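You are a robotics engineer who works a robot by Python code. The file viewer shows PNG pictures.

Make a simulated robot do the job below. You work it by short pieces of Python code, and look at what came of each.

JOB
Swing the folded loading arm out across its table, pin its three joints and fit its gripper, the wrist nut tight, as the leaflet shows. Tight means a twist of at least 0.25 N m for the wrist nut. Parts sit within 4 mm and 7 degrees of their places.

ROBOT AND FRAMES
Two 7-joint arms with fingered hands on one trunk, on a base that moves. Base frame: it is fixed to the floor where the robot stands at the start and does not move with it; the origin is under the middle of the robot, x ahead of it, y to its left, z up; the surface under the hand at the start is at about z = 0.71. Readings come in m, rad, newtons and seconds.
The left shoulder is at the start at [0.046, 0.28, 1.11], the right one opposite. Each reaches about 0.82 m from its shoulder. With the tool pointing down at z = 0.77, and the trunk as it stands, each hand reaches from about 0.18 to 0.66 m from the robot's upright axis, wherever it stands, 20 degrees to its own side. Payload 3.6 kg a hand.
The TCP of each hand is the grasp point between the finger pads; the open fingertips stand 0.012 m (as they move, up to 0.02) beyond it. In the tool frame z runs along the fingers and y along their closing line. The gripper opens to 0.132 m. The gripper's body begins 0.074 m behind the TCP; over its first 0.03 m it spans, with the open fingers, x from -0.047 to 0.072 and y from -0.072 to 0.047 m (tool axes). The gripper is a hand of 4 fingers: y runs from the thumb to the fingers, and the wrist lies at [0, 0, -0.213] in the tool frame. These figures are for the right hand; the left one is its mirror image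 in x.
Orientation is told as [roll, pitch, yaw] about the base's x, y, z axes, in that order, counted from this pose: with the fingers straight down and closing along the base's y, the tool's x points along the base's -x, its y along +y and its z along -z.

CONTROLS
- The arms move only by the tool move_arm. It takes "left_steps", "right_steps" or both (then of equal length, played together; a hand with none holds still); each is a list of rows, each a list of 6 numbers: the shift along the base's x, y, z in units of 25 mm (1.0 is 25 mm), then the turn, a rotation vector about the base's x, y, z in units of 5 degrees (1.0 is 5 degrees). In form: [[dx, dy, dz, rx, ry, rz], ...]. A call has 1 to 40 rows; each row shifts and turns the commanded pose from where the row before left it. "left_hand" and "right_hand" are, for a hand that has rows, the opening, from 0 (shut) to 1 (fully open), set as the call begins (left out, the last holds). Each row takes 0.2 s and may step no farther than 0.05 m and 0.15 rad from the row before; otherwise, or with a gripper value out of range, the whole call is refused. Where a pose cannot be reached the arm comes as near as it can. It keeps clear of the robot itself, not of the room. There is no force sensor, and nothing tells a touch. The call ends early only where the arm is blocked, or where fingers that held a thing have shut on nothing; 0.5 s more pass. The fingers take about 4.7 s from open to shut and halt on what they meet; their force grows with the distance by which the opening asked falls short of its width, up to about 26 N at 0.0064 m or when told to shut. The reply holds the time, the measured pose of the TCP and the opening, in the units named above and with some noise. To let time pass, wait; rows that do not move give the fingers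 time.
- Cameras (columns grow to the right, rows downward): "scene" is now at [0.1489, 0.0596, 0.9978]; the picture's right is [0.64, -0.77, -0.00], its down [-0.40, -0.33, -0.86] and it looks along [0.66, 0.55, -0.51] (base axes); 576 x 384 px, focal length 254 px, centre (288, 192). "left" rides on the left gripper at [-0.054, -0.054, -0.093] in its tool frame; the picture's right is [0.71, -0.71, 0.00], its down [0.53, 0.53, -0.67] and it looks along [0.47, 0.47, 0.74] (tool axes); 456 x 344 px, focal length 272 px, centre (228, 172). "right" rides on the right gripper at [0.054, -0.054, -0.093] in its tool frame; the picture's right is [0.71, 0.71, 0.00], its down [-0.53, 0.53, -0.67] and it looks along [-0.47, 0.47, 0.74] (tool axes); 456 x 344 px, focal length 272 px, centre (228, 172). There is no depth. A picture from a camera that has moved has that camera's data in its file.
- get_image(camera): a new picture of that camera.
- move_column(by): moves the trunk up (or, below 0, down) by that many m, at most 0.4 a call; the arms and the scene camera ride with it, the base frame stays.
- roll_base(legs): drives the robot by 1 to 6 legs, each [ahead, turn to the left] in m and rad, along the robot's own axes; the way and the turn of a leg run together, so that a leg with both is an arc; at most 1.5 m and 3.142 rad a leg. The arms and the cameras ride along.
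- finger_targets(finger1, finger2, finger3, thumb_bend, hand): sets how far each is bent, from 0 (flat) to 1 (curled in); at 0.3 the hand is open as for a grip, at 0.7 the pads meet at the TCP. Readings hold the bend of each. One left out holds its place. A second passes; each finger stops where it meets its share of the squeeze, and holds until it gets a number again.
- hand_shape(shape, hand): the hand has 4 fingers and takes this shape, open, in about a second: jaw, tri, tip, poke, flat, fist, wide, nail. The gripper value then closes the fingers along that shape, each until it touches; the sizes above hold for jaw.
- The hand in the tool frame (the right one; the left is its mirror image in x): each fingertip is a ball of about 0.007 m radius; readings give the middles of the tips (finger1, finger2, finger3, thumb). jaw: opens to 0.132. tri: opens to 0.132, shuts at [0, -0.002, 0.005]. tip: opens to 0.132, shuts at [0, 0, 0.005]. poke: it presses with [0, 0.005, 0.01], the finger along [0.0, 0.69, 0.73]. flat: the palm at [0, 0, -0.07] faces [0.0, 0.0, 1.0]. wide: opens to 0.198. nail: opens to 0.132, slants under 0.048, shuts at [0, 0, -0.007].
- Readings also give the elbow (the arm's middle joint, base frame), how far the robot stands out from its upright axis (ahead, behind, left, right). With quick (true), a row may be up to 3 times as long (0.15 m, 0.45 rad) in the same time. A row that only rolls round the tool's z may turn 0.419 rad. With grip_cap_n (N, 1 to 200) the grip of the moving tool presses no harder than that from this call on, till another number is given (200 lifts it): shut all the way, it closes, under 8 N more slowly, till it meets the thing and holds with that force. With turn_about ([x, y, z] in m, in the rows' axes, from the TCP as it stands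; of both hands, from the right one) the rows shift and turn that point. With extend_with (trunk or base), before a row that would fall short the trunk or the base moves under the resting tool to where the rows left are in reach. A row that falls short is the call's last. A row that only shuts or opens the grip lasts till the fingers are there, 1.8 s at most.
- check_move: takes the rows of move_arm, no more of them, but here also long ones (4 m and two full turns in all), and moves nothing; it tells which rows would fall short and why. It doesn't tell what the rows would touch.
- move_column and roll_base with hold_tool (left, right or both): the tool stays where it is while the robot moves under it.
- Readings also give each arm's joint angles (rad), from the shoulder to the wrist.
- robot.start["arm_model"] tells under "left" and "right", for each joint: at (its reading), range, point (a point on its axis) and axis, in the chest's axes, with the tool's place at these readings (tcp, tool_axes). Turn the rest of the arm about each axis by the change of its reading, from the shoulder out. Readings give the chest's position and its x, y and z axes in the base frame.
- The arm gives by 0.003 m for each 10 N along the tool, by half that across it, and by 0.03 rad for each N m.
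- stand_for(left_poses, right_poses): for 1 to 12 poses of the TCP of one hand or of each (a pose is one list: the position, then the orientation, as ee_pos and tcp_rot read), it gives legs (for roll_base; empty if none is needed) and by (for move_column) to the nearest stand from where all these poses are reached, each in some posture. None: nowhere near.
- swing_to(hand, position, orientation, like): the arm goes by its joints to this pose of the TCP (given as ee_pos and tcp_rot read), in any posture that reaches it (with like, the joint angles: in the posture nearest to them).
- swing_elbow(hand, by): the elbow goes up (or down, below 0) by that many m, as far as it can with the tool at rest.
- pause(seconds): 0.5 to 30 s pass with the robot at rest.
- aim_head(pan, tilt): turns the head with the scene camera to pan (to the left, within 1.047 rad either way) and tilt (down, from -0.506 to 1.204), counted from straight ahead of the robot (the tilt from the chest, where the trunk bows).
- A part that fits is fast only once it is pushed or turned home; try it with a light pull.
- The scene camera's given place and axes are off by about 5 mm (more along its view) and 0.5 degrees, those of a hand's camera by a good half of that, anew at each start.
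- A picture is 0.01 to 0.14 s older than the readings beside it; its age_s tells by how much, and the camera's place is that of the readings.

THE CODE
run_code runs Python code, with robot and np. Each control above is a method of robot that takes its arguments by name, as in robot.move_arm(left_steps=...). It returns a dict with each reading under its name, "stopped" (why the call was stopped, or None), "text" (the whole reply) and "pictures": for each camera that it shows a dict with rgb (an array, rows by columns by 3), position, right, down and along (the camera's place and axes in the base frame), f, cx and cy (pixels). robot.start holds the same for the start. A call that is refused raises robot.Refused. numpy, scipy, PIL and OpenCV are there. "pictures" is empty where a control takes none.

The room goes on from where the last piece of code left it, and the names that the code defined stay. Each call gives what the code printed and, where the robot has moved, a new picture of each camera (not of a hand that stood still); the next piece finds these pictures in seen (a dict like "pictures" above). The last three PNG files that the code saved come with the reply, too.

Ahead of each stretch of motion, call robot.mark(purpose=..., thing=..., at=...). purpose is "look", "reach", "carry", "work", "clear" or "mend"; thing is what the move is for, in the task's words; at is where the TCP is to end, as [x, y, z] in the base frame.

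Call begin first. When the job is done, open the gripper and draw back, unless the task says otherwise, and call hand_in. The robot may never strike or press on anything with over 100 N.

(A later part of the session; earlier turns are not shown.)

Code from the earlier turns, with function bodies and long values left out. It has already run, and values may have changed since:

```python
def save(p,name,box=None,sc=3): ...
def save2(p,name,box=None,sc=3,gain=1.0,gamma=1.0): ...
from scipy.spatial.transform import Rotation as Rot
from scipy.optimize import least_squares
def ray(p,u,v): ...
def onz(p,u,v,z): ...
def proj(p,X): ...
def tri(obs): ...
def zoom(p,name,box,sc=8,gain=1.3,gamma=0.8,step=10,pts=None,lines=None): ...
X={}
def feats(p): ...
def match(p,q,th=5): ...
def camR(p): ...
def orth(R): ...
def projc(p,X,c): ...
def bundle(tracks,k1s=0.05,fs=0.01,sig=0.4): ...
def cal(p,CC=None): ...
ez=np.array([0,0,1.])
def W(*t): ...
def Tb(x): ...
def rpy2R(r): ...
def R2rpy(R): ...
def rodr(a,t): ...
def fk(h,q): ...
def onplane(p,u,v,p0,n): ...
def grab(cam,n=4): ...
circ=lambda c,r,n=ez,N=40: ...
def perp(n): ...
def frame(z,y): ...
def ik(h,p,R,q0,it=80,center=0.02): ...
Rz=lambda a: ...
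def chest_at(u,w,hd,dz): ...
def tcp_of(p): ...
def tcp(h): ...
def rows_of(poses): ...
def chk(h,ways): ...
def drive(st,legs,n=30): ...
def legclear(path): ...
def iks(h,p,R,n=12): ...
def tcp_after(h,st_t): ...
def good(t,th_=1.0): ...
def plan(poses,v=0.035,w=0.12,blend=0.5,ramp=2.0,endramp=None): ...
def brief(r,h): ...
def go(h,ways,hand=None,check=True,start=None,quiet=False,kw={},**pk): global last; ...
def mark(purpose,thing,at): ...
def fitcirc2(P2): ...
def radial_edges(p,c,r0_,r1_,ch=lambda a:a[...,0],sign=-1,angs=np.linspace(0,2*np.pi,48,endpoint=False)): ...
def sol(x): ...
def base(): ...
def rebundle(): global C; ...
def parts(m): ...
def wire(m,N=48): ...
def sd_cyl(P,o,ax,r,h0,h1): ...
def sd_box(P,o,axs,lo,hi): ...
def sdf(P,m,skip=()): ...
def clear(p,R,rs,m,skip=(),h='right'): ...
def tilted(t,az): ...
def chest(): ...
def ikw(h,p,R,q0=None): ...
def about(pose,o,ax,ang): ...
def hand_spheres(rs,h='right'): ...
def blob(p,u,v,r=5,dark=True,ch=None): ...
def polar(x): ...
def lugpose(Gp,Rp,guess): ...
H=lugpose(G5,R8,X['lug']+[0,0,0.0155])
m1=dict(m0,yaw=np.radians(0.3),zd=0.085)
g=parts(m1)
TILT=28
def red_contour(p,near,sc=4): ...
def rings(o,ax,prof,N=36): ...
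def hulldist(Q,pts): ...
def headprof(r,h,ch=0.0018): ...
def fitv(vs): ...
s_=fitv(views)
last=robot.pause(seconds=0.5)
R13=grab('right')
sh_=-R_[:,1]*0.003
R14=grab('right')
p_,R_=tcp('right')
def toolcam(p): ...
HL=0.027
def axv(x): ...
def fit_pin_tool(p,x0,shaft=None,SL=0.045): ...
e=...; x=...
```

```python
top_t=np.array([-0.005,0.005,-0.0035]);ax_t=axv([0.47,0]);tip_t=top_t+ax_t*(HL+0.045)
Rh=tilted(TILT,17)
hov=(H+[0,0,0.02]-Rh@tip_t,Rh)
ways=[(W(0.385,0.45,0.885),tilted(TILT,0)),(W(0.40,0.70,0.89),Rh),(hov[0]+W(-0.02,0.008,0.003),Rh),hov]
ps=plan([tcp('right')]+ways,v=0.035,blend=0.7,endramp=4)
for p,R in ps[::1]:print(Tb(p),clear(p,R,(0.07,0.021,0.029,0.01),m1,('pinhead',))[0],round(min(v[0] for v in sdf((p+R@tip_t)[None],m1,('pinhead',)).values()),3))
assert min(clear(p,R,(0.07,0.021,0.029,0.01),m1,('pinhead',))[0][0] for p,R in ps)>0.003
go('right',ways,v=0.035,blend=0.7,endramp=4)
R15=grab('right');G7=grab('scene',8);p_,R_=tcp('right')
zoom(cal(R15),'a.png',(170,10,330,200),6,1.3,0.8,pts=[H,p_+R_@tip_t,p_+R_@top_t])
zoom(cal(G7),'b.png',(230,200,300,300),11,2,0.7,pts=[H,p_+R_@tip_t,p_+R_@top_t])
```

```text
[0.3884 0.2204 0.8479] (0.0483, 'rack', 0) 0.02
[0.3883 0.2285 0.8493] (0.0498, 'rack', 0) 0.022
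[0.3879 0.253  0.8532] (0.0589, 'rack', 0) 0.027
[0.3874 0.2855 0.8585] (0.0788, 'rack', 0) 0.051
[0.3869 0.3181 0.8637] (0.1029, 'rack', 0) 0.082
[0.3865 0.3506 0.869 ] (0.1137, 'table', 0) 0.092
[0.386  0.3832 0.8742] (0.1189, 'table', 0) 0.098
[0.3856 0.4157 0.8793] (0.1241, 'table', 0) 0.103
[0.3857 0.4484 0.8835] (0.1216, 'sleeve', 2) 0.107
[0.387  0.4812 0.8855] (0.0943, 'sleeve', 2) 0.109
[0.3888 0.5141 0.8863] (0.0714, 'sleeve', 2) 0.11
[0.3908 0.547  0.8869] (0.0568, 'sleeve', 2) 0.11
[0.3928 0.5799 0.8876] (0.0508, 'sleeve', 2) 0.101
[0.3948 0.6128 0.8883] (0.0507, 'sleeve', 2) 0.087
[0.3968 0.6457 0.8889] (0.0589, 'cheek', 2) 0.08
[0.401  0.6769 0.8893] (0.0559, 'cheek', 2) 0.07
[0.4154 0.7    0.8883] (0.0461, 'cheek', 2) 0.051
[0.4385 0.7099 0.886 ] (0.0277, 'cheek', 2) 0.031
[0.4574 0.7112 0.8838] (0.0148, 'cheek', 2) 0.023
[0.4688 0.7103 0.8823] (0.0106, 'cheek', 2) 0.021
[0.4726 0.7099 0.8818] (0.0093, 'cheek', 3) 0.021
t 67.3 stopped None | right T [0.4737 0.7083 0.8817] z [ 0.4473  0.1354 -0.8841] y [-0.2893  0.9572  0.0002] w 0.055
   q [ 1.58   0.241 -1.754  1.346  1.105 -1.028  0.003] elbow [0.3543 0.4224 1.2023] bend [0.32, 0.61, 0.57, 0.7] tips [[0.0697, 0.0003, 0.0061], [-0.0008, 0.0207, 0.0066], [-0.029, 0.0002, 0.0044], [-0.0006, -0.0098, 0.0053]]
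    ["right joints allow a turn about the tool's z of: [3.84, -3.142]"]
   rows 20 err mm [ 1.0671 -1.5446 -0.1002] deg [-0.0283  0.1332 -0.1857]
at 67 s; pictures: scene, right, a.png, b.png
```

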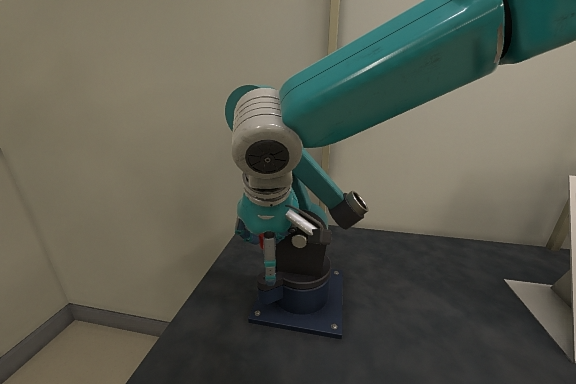

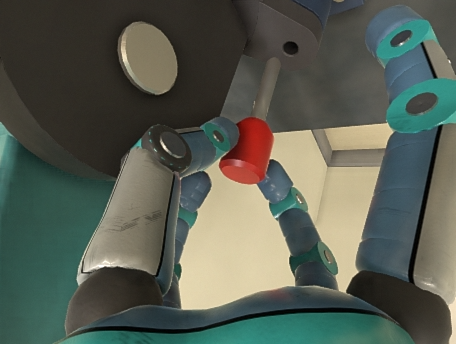

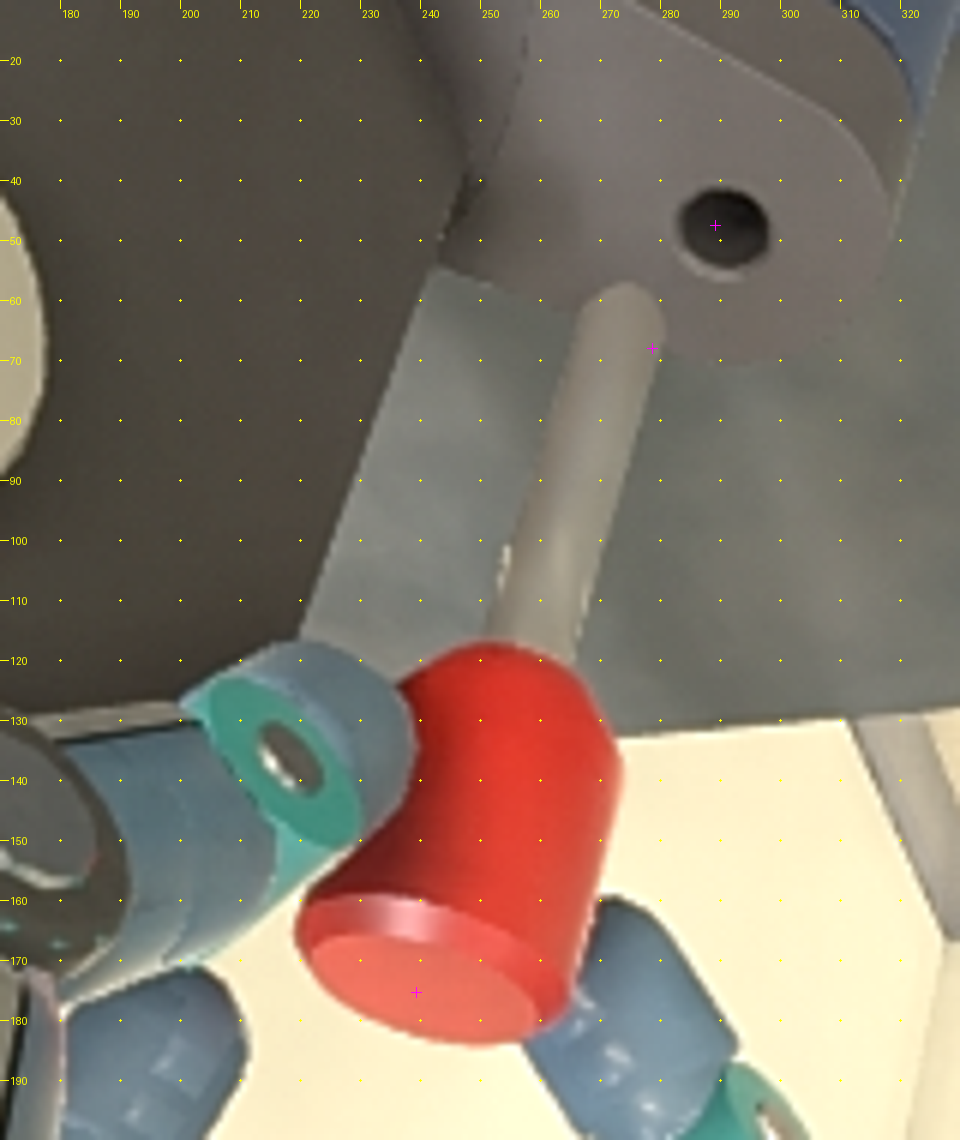

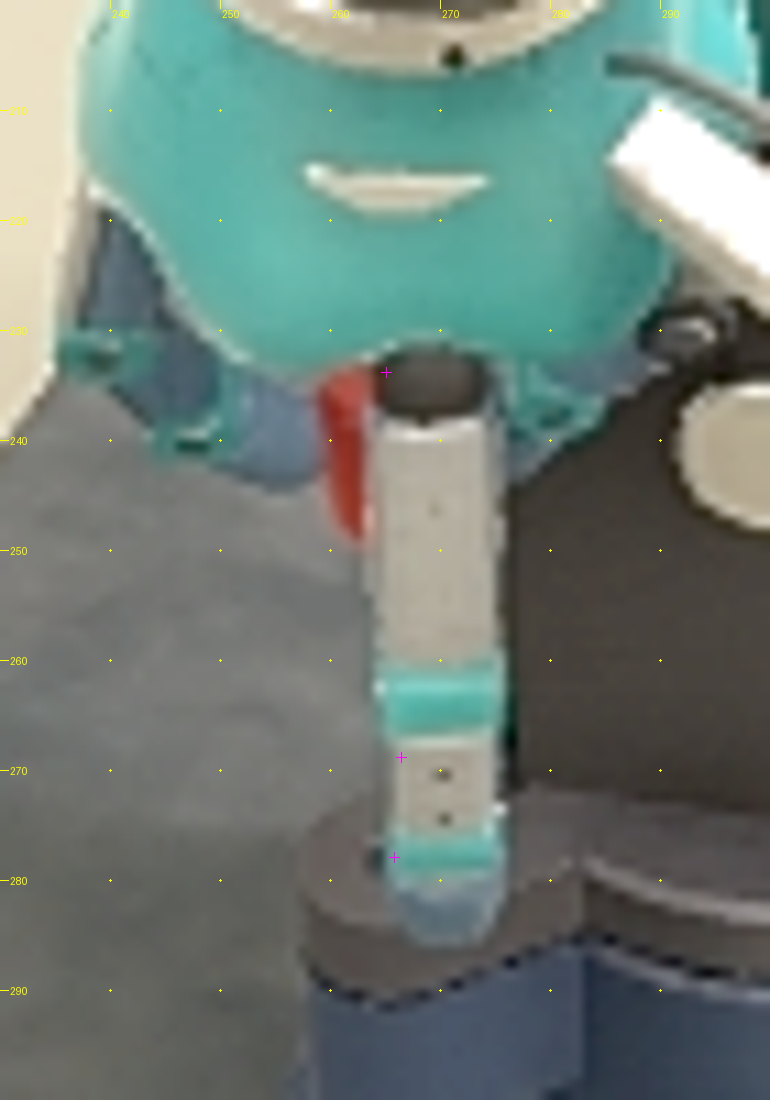

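```python
mark('look','pin for the turret',p_)
last=robot.aim_head(pan=0.7,tilt=0.5)
R15=grab('right',8);G8=grab('scene',10);p_,R_=tcp('right');print(Tb(p_))
u,v=proj(cal(G8),H)[0];print(u,v)
zoom(cal(G8),'b.png',(int(u)-35,int(v)-70,int(u)+45,int(v)+25),11,2,0.7,pts=[H,p_+R_@tip_t,p_+R_@top_t])
```

```text
[0.4733 0.7084 0.8813]
454.79627876102137 283.69935703875797
at 69 s; pictures: scene, b.png
```

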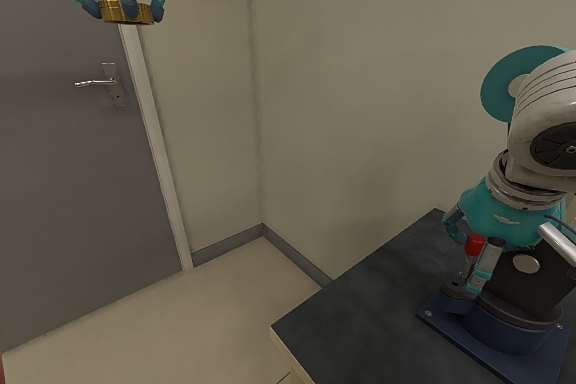

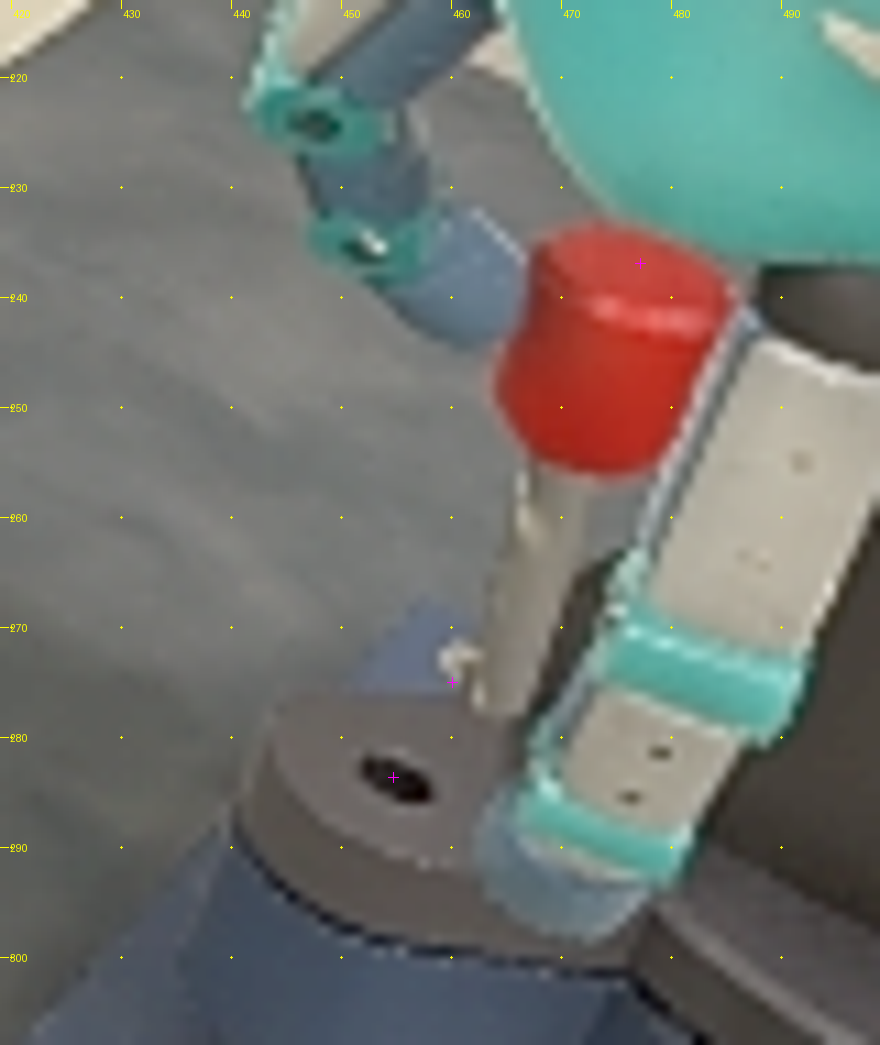

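```python
hb=blob(R15,290.5,48,12);hg=blob(G8,455,284,6);print(hb,hg)
H2,e=tri([(cal(R15),*hb[:2]),(cal(G8),*hg[:2])]);print('hole',Tb(H2),e,Tb(H),polar(H2),polar(onz(cal(R15),*hb[:2],0.795)))
Tp,e=tri([(cal(R15),241,174.5),(cal(G8),476,237.3)]);print('top',Tb(Tp),e,(Tp-p_)@R_)
Ti,e=tri([(cal(R15),274,62.8),(cal(G8),464.6,276.4)]);print('tip',Tb(Ti),e,(Ti-p_)@R_)
d=Ti-Tp;print(np.linalg.norm(d),Tb(d/np.linalg.norm(d)))
def pinprof(rs,SL): return [(HL,rs),(HL+SL-.001,rs),(HL+SL,rs-.001)]
def fit_pin(views,top0,ax0,rs=None,SL=None):
    """views: (picture, shaft outline points)"""
    B=frame(ax0,[0.3,0.5,0.1])
    vs=[(cal(p),red_contour(p,proj(cal(p),top0+ax0*0.013)[0]),np.array(sh)) for p,sh in views]
    def f(x,mask=None):
        ax=B@axv(x[3:5]);o=[]
        for i,(p,c,sh) in enumerate(vs):
            d=hulldist(proj(p,rings(x[:3],ax,headprof(0.0101,HL))),c)
            o.append(d*0.4)
            if len(sh):o.append(2*hulldist(proj(p,rings(x[:3],ax,pinprof(rs or x[5],SL or x[6]))),sh))
        return np.r_[np.concatenate(o),(x[5]-0.004)/0.001,(x[6]-0.045)/0.01]
    s_=least_squares(f,np.r_[top0,0,0,0.0039,0.045],loss='cauchy',f_scale=0.3,x_scale=[1e-3]*3+[.02]*2+[1e-3]*2)
    return s_.x[:3],B@axv(s_.x[3:5]),s_.x[5:],np.median(np.abs(s_.fun))
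shR=[(249.9,115.5),(255.5,98),(262.7,74),(266.6,62),(274.7,57.1),(280.7,63.5),(276.7,81),(265.2,118.5)]
top,ax,pr,e=fit_pin([(R15,shR),(G8,[(465.6,259),(463.6,267),(462,275.5),(464.8,278.4),(467.5,276.5),(470.2,267),(472.6,258)])],Tp,d/np.linalg.norm(d))
print(Tb(top),Tb(ax),pr,e,'tip',Tb(top+ax*(HL+pr[1])))
def pinlines(top,ax,rs=0.004,SL=0.045):
    return [circ(top+ax*h,r,ax) for h,r in headprof(0.0101,HL)+pinprof(rs,SL)]
zoom(cal(R15),'a.png',(200,20,320,200),6,1.3,0.8,lines=pinlines(top,ax,*pr))
zoom(cal(G8),'b.png',(435,225,495,295),15,2,0.7,lines=pinlines(top,ax,*pr))
```

```text
(290.2855415190985, 48.49976079533981, array([12.58, 14.86])) (455.11325329921243, 283.9885782026194, array([3.04, 7.2 ]))
hole [0.472  0.7148 0.7968] [array([ 0.1, -0.4]), array([-0.1, -0.2])] [0.4738 0.7154 0.7953] (np.float64(0.0808), np.float64(137.22)) (np.float64(0.081), np.float64(136.04))
top [0.4747 0.7151 0.8855] [array([ 0.1, -0.1]), array([ 0. , -0.1])] [-0.0048  0.006  -0.0022]
tip [0.4744 0.7084 0.8166] [array([ 0.1, -0.3]), array([-0. , -0.1])] [ 0.0293 -0.0003  0.0576]
0.0692059267915381 [-0.0033 -0.0958 -0.9954]
code44:8: RuntimeWarning: invalid value encountered in sqrt
  def axv(x): return np.array([x[0],x[1],np.sqrt(1-x[0]**2-x[1]**2)])
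Traceback (most recent call last):
  File "code47", line 22, in <module>
    top,ax,pr,e=fit_pin([(R15,shR),(G8,[(465.6,259),(463.6,267),(462,275.5),(464.8,278.4),(467.5,276.5),(470.2,267),(472.6,258)])],Tp,d/np.linalg.norm(d))
                ~~~~~~~^^^^^^^^^^^^^^^^^^^^^^^^^^^^^^^^^^^^^^^^^^^^^^^^^^^^^^^^^^^^^^^^^^^^^^^^^^^^^^^^^^^^^^^^^^^^^^^^^^^^^^^^^^^^^^^^^^^^^^^^^^^^^^^^^^^
  File "code47", line 19, in fit_pin
    s_=least_squares(f,np.r_[top0,0,0,0.0039,0.045],loss='cauchy',f_scale=0.3,x_scale=[1e-3]*3+[.02]*2+[1e-3]*2)
  File "code47", line 15, in f
    d=hulldist(proj(p,rings(x[:3],ax,headprof(0.0101,HL))),c)
  File "code41", line 19, in hulldist
    eq=ConvexHull(Q).equations;return (pts@eq[:,:2].T+eq[:,2]).max(1)
       ~~~~~~~~~~^^^
ValueError: Points cannot contain NaN
at 69 s; pictures: none, as the robot has not moved
```

```python
def axv(x):
    v=np.array([x[0],x[1],1.0]);return v/np.linalg.norm(v)
top,ax,pr,e=fit_pin([(R15,shR),(G8,[(465.6,259),(463.6,267),(462,275.5),(464.8,278.4),(467.5,276.5),(470.2,267),(472.6,258)])],Tp,d/np.linalg.norm(d))
print(Tb(top),Tb(ax),pr,e,'tip',Tb(top+ax*(HL+pr[1])))
def pinlines(top,ax,rs=0.004,SL=0.045):
    return [circ(top+ax*h,r,ax) for h,r in headprof(0.0101,HL)+pinprof(rs,SL)]
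zoom(cal(R15),'a.png',(200,20,320,200),6,1.3,0.8,lines=pinlines(top,ax,*pr))
zoom(cal(G8),'b.png',(435,225,495,295),15,2,0.7,lines=pinlines(top,ax,*pr))
```

```text
[0.474  0.7146 0.8867] [ 0.0177 -0.0737 -0.9971] [0.0041 0.0443] 0.16860638343483744 tip [0.4752 0.7094 0.8156]
at 69 s; pictures: a.png, b.png
```

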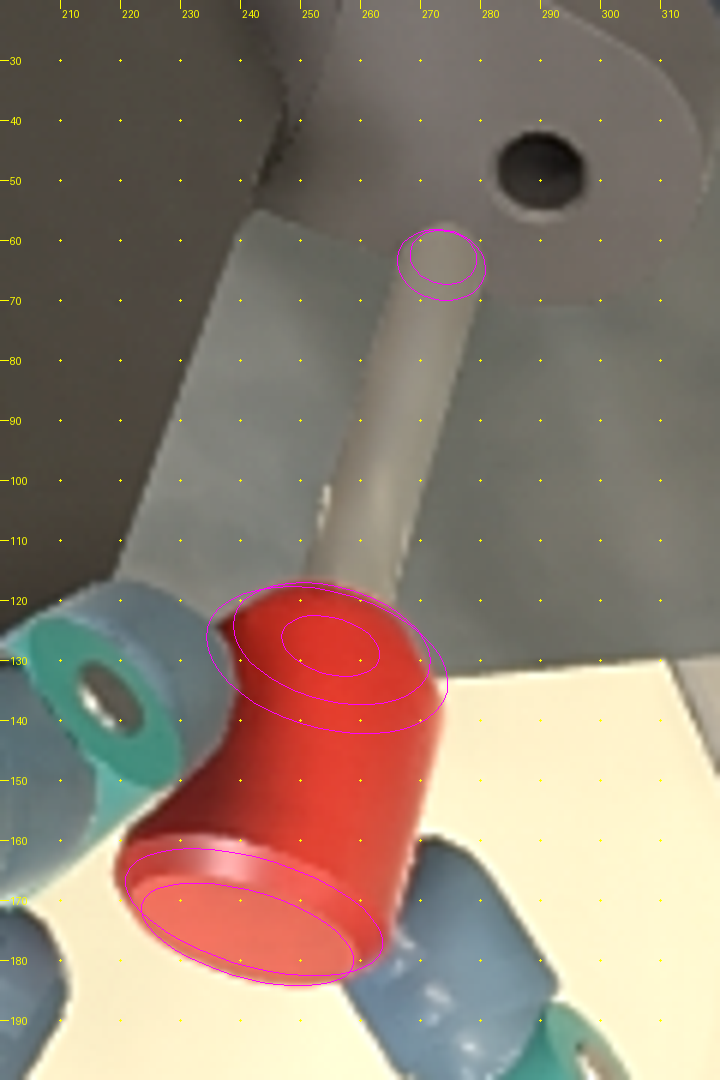

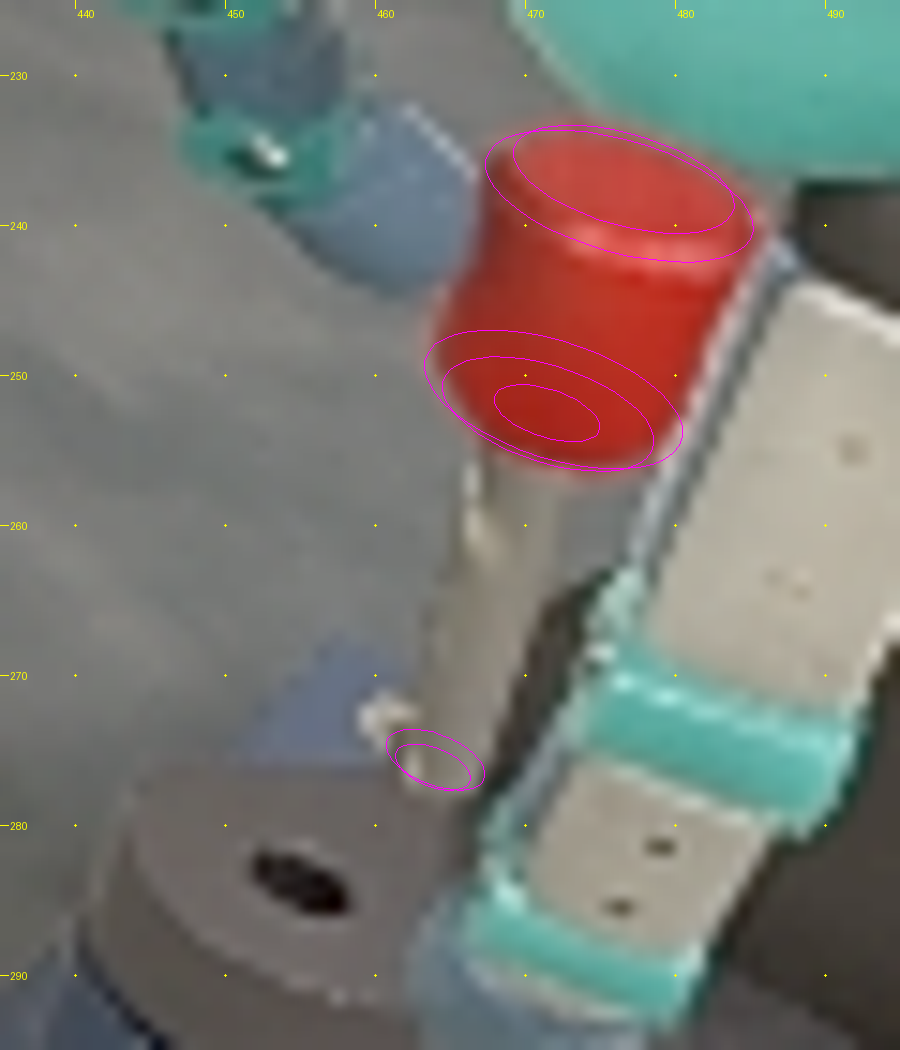

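```python
def align(a,b):
    v=np.cross(a,b);return rodr(v/np.linalg.norm(v),np.arctan2(np.linalg.norm(v),a@b))
def step(h,target,n=3,settle=2,hand=None,**kw):
    global last
    p0,R0_=tcp(h);p1,R1=target
    wts=np.sin(np.pi*(np.arange(n)+.5)/n);wts/=wts.sum()
    full=np.array(rows_of([(p0,R0_),(p1,R1)])[0])
    rows=[[float(v) for v in full*w] for w in wts]+[[0.0]*6]*settle
    a={h+'_steps':rows};a.update(kw)
    if hand is not None:a[h+'_hand']=float(hand)
    last=robot.move_arm(**a);brief(last,h)
    p,R=tcp(h);print('   asked mm',Tb(p1-p0)*1000,'err mm',Tb(p-p1)*1000,'deg',Tb(np.degrees(Rot.from_matrix(R@R1.T).as_rotvec())))
axw=W(0.007,-0.085,-0.996);axw/=np.linalg.norm(axw)
tip_t=(W(0.4746,0.7086,0.8162)-p_)@R_;ax_t=axw@R_
Ri=align(axw,-ez)@R_
print(clear(H2-[0,0,0.044]-Ri@tip_t,Ri,(0.07,0.021,0.029,0.01),m1,('pinhead','lug','base')),clear(H2-[0,0,0.044]-Ri@tip_t,Ri,(0.07,0.028,0.029,0.018),m1,('pinhead',)))
mark('carry','pin for the turret',H2-[0,0,0.044]-Ri@tip_t)
step('right',(H2+[0,0,0.004]-Ri@tip_t,Ri),n=4)
def look1(Hh,boxR=(235,25,315,125),hw=25):
    global Rr,Gg,p_,R_
    Rr=grab('right',8);Gg=grab('scene',10);p_,R_=tcp('right')
    u,v=proj(cal(Gg),Hh)[0];print('tip-hole mm (model)',Tb(p_+R_@tip_t-Hh)*1000)
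    zoom(cal(Rr),'a.png',boxR,10,1.6,0.8,pts=[Hh,p_+R_@tip_t])
    zoom(cal(Gg),'b.png',(int(u)-hw,int(v)-2*hw,int(u)+hw+10,int(v)+hw),13,2,0.7,pts=[Hh,p_+R_@tip_t])
look1(H2)
```

```text
[(-0.0005, 'cheek', 2), (0.0262, 'upper', 2), (0.0504, 'fore', 6)] [(-0.0005, 'cheek', 2), (0.0097, 'base', 3), (0.0109, 'lug', 3)]
t 70.5 stopped None | right T [0.4701 0.7096 0.8652] z [ 0.4432  0.2053 -0.8726] y [-0.2895  0.954   0.0774] w 0.055
   q [ 1.531  0.265 -1.758  1.381  1.014 -0.96   0.08 ] elbow [0.356  0.407  1.1869] bend [0.32, 0.61, 0.57, 0.7] tips [[0.0697, 0.0003, 0.0061], [-0.0008, 0.0207, 0.0066], [-0.029, 0.0002, 0.0044], [-0.0006, -0.0098, 0.0053]]
    ["right joints allow a turn about the tool's z of: [3.84, -3.142]"]
   asked mm [ -2.1527   0.7007 -15.6613] err mm [-1.1251  0.4777 -0.3976] deg [-0.3187 -0.0954  0.0166]
tip-hole mm (model) [-1.0188  0.1173  3.573 ]
at 70 s; pictures: scene, right, a.png, b.png
```

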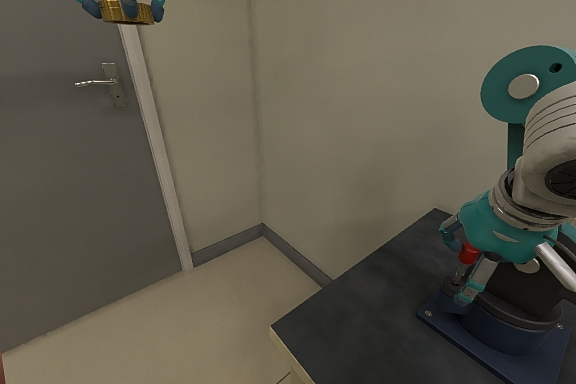

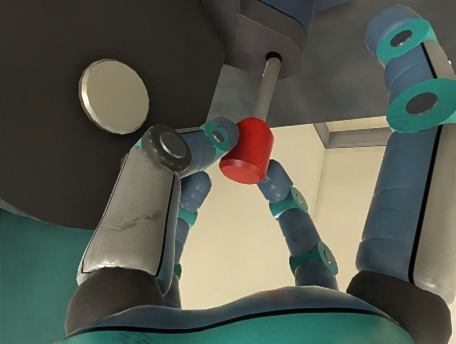

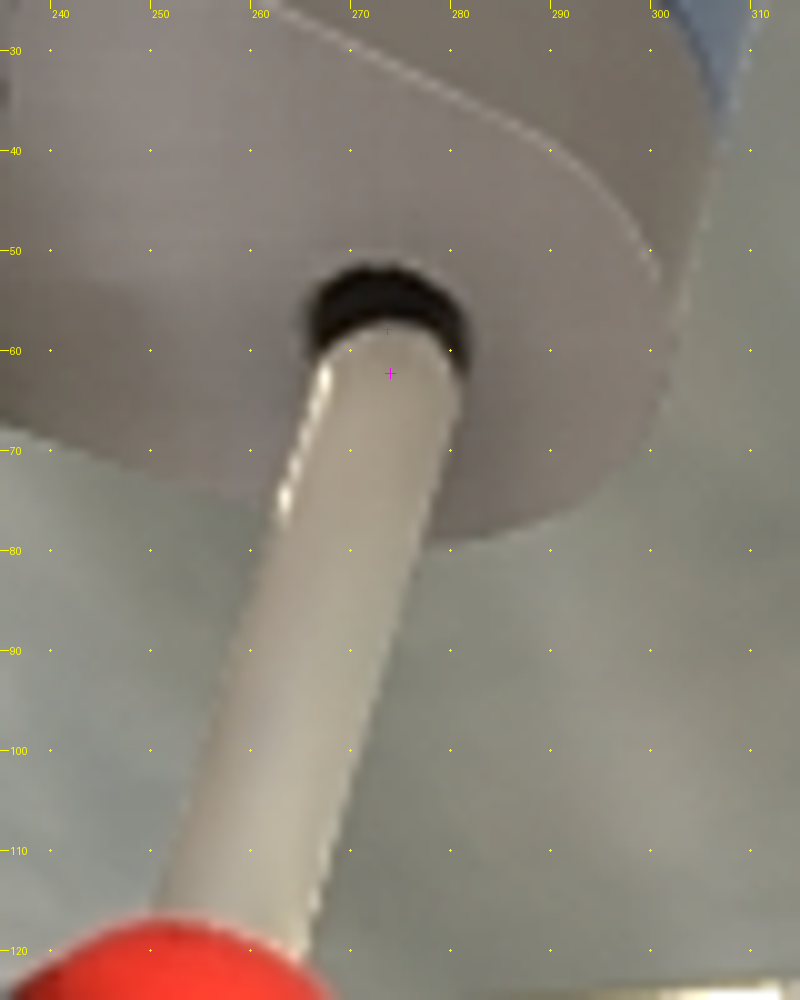

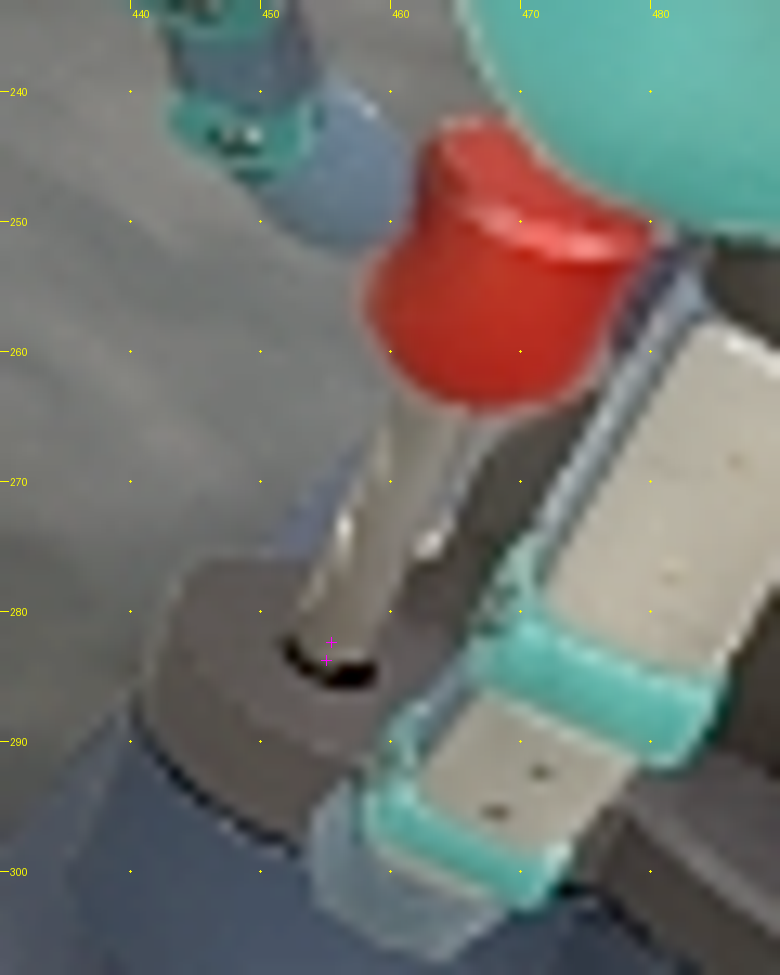

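```python
print('cheek corner rel. hole',Tb(onz(cal(R15),242,54,H2[2])-H2), 'model',Tb(g['c']+g['b']*m1['bc0']-g['a']*0.045-H2))
for yaw in [0,5,10,15]:
    Ry=Rz(np.radians(yaw))@Ri
    print(yaw,[clear(H2+[0,0,dz]-Ry@tip_t,Ry,(0.07,0.021,0.029,0.01),m1,('pinhead','lug','base'))[0] for dz in [0.004,-0.01,-0.044]],clear(H2+[0,0,-0.044]-Ry@tip_t,Ry,(0.07,0.021,0.024,0.017),m1,('pinhead','lug','base'))[0])
S_=hand_spheres((0.07,0.021,0.029,0.01))
zoom(cal(Rr),'a.png',(120,0,340,290),4,1.4,0.8,pts=p_+S_[:72,:3]@R_.T,lines=[v for k,v in wire(m1).items() if k in('chk','ch-1','shb0','shb1')])
```

```text
cheek corner rel. hole [ 0.0315 -0.0053  0.    ] model [ 0.0231 -0.0101 -0.0873]
0 [(0.0045, 'cheek', 2), (0.0035, 'cheek', 2), (-0.0005, 'cheek', 2)] (-0.0012, 'cheek', 2)
5 [(0.0068, 'cheek', 2), (0.0058, 'cheek', 2), (0.0016, 'cheek', 2)] (0.001, 'cheek', 2)
10 [(0.0076, 'cheek', 3), (0.0076, 'cheek', 3), (0.0031, 'cheek', 2)] (0.0027, 'cheek', 2)
15 [(0.0048, 'cheek', 3), (0.0048, 'cheek', 3), (0.0047, 'cheek', 2)] (0.0015, 'cheek', 3)
at 70 s; pictures: a.png
```

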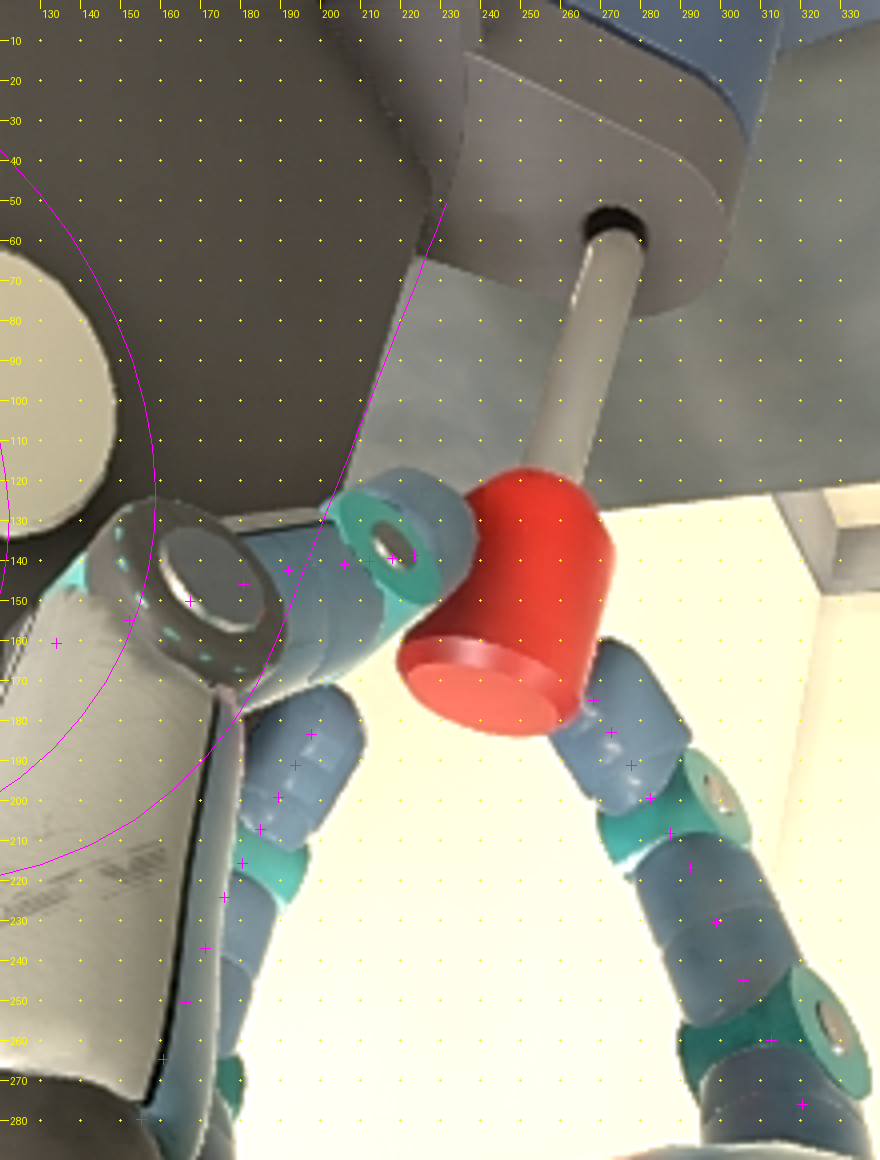

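```python
def rel(h,ds,rots=None,settle=1,hand=None,**kw):
    """ds: list of shifts in the table's axes, mm"""
    global last
    p0,_=tcp(h)
    rows=[[float(v) for v in np.r_[W(np.array(d,float))/25,(W(np.array(rots[i],float))/5 if rots is not None else np.zeros(3))]] for i,d in enumerate(ds)]+[[0.0]*6]*settle
    a={h+'_steps':rows};a.update(kw)
    if hand is not None:a[h+'_hand']=float(hand)
    last=robot.move_arm(**a);brief(last,h)
    print('   asked',np.sum(ds,0),'got',Tb(tcp(h)[0]-p0)*1000)
rel('right',[(0.9,-0.1,-1),(0,0,-2.5),(0,0,-3),(0,0,-3)])
look1(H2)
```

```text
t 72.0 stopped None | right T [0.4708 0.7088 0.8557] z [ 0.4445  0.204  -0.8723] y [-0.2876  0.9547  0.0767] w 0.055
   q [ 1.511  0.253 -1.765  1.36   1.    -0.949  0.08 ] elbow [0.3558 0.4117 1.1814] bend [0.32, 0.61, 0.57, 0.7] tips [[0.0697, 0.0003, 0.0061], [-0.0008, 0.0207, 0.0066], [-0.029, 0.0002, 0.0044], [-0.0006, -0.0098, 0.0053]]
    ["right joints allow a turn about the tool's z of: [3.84, -2.967]"]
   asked [ 0.9 -0.1 -9.5] got [ 0.6971 -0.7929 -9.4677]
tip-hole mm (model) [-0.2478 -0.7066 -5.8962]
at 72 s; pictures: scene, right, a.png, b.png
```

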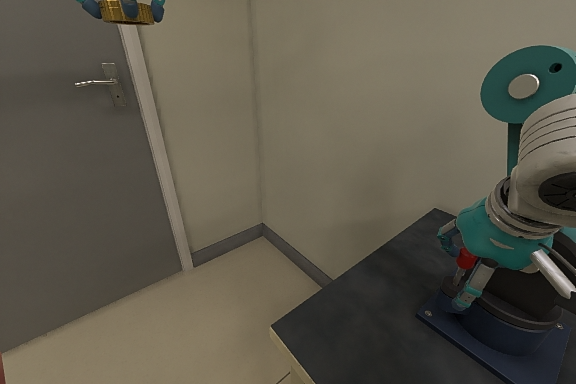

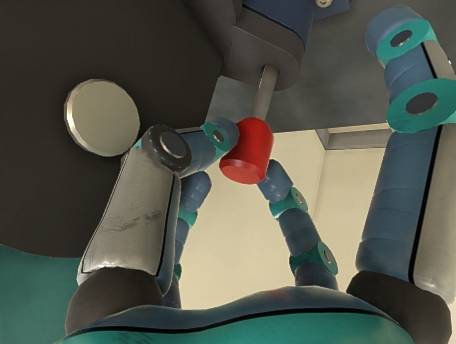

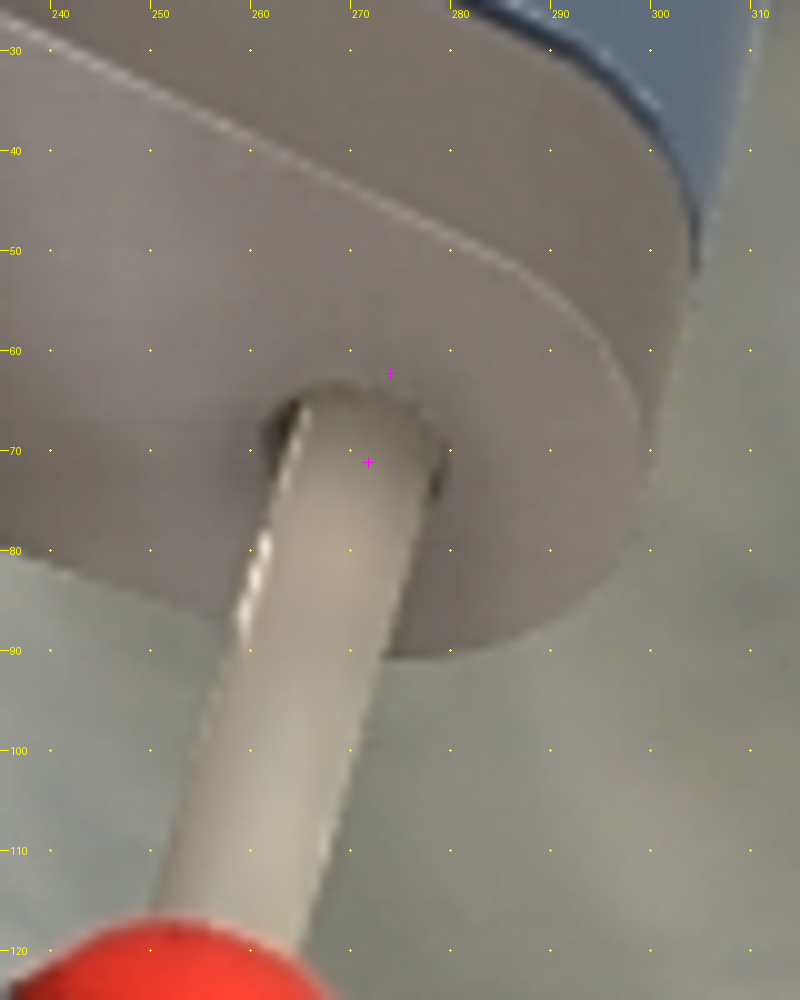

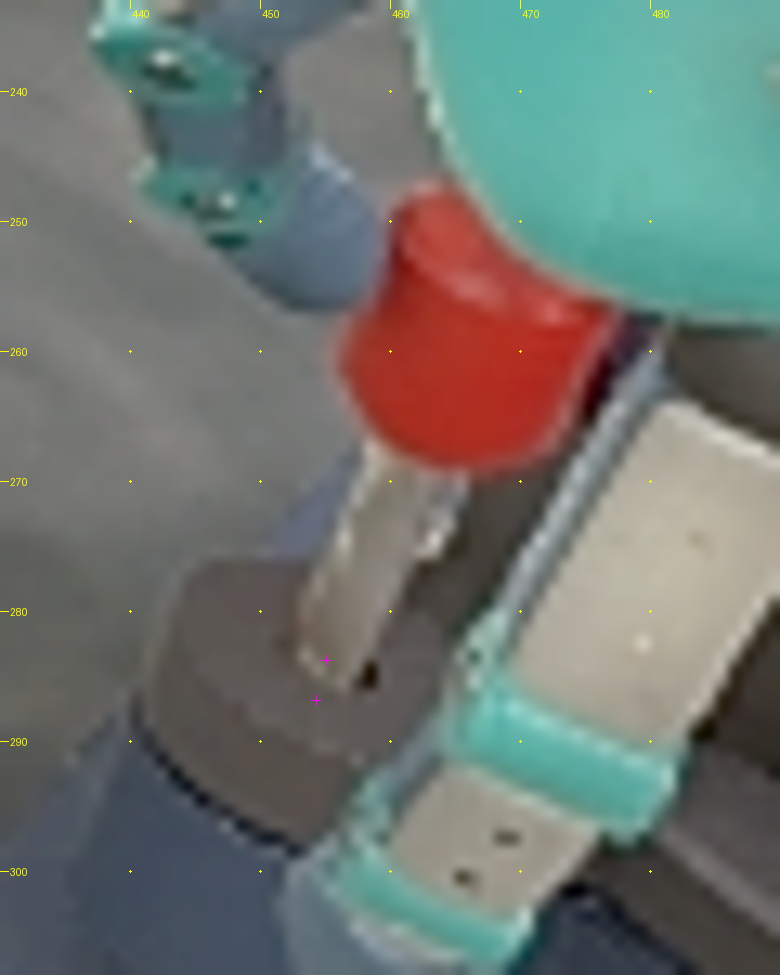

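```python
mark('work','pin for the turret',H2-[0,0,0.044]-Ri@tip_t)
rel('right',[(0.3,0,-3),(0,0,-4),(0,0,-4),(0,0,-4),(0,0,-4),(0,0,-4)],rots=[(0,0,1),(0,0,1.5),(0,0,2),(0,0,2),(0,0,2),(0,0,1.5)],turn_about=[float(v) for v in R_@tip_t])
look1(H2,(215,50,305,190))
```

```text
t 73.9 stopped None | right T [0.4731 0.7083 0.833 ] z [ 0.3979  0.2819 -0.8731] y [-0.4492  0.8896  0.0825] w 0.055
   q [ 1.468  0.272 -1.794  1.333  0.991 -0.808 -0.096] elbow [0.3574 0.4017 1.1678] bend [0.32, 0.61, 0.57, 0.7] tips [[0.0697, 0.0003, 0.0061], [-0.0008, 0.0207, 0.0066], [-0.029, 0.0002, 0.0044], [-0.0006, -0.0098, 0.0053]]
    ["right joints allow a turn about the tool's z of: [4.014, -2.443]"]
   asked [  0.3   0.  -23. ] got [  2.3352  -0.5251 -22.6916]
tip-hole mm (model) [  0.8255  -0.8774 -28.5646]
at 74 s; pictures: scene, right, a.png, b.png
```

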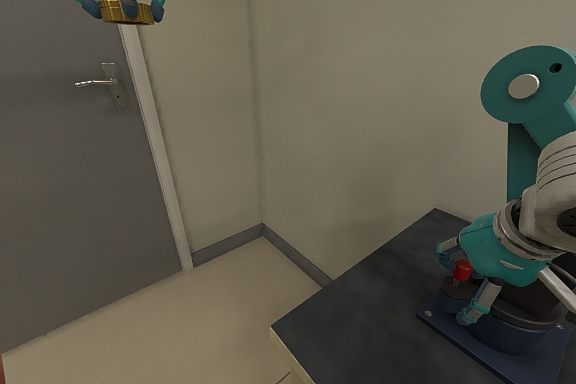

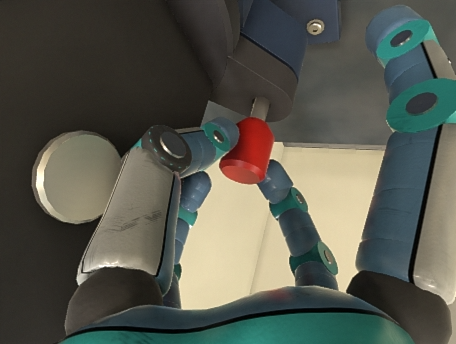

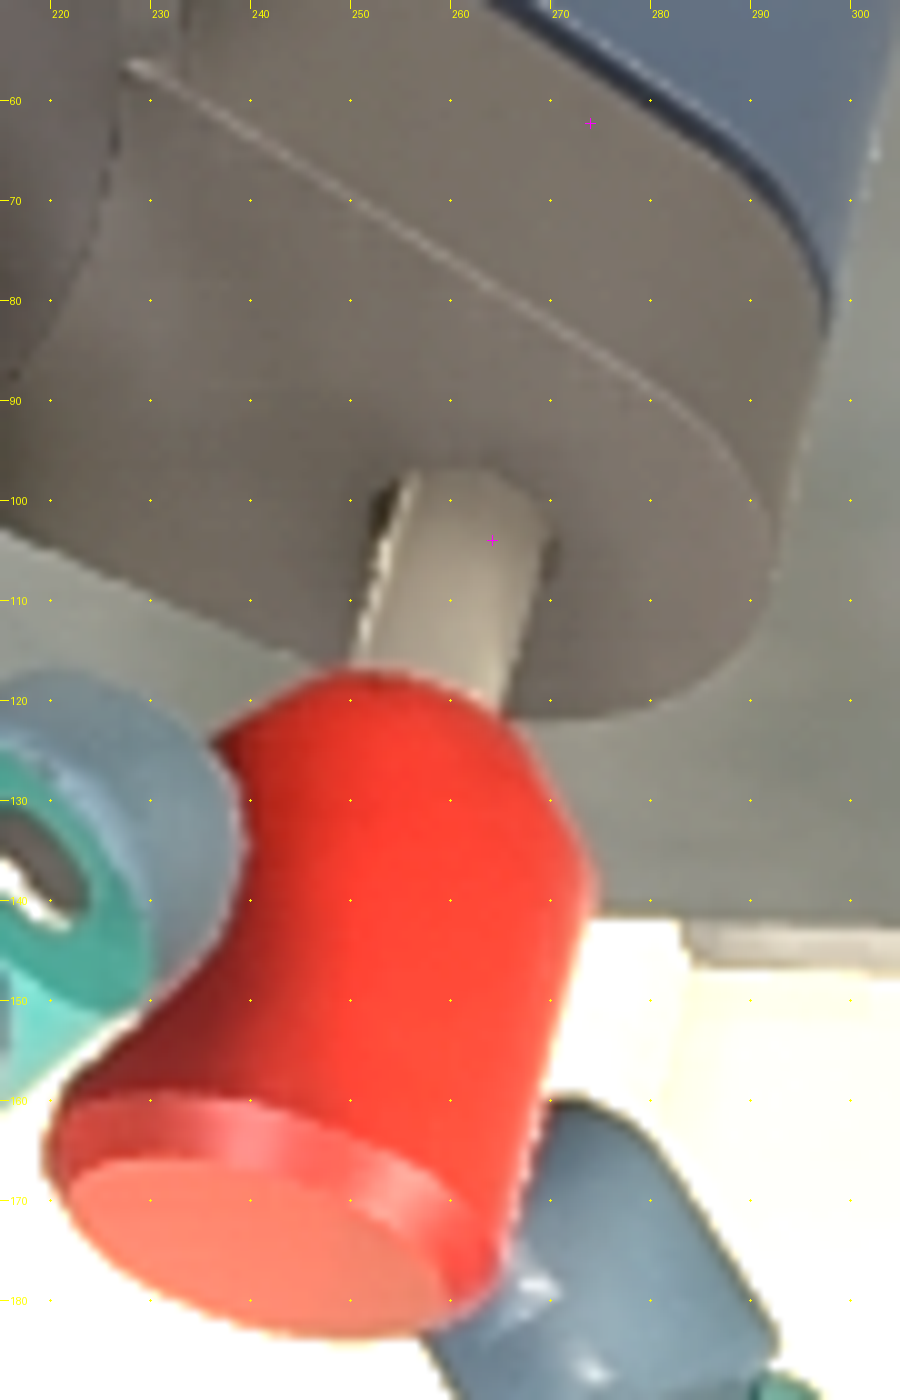

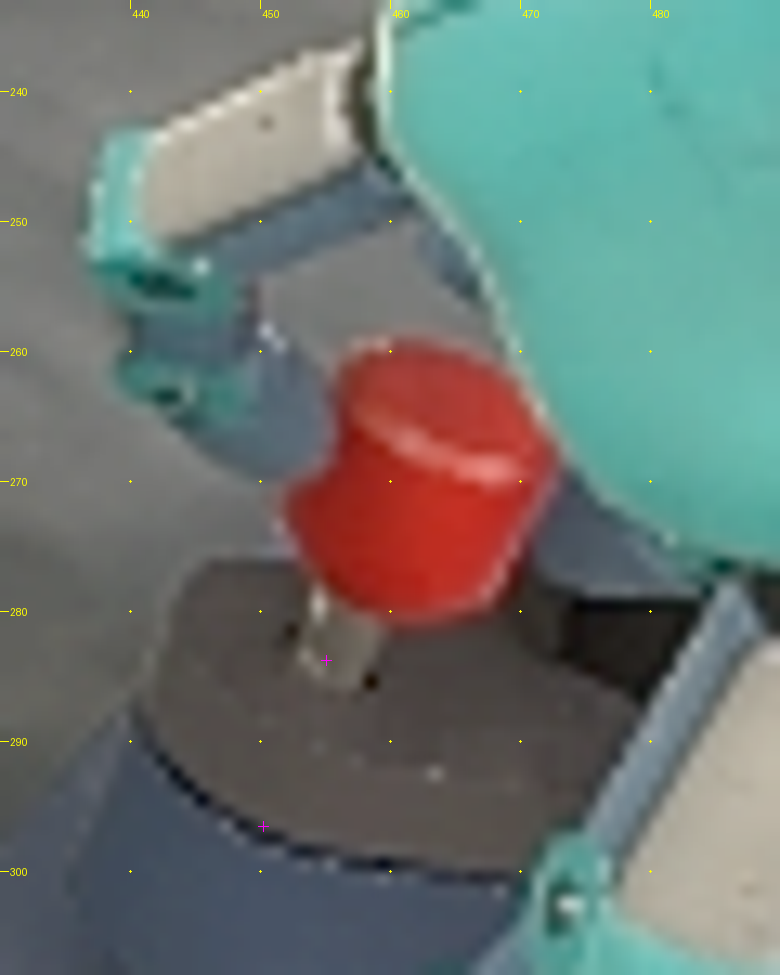

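```python
Rprev=Rr
rel('right',[(-0.4,0.4,-3),(-0.3,0.3,-4),(0,0,-4),(0,0,-3),(0,0,-2.5),(0,0,-2)],settle=2)
look1(H2,(205,80,305,200))
```

```text
t 76.0 stopped None | right T [0.473  0.7103 0.8158] z [ 0.3997  0.2824 -0.8721] y [-0.4486  0.8899  0.0826] w 0.055
   q [ 1.436  0.248 -1.801  1.29   0.967 -0.792 -0.096] elbow [0.3544 0.4049 1.1559] bend [0.32, 0.61, 0.57, 0.69] tips [[0.0697, 0.0003, 0.0061], [-0.0008, 0.0207, 0.0066], [-0.029, 0.0002, 0.0044], [-0.0006, -0.0098, 0.0053]]
    ["right joints allow a turn about the tool's z of: [4.014, -2.269]"]
   asked [ -0.7   0.7 -18.5] got [ -0.0848   2.0072 -17.202 ]
tip-hole mm (model) [  0.8639   1.196  -45.7612]
at 76 s; pictures: scene, right, a.png, b.png
```

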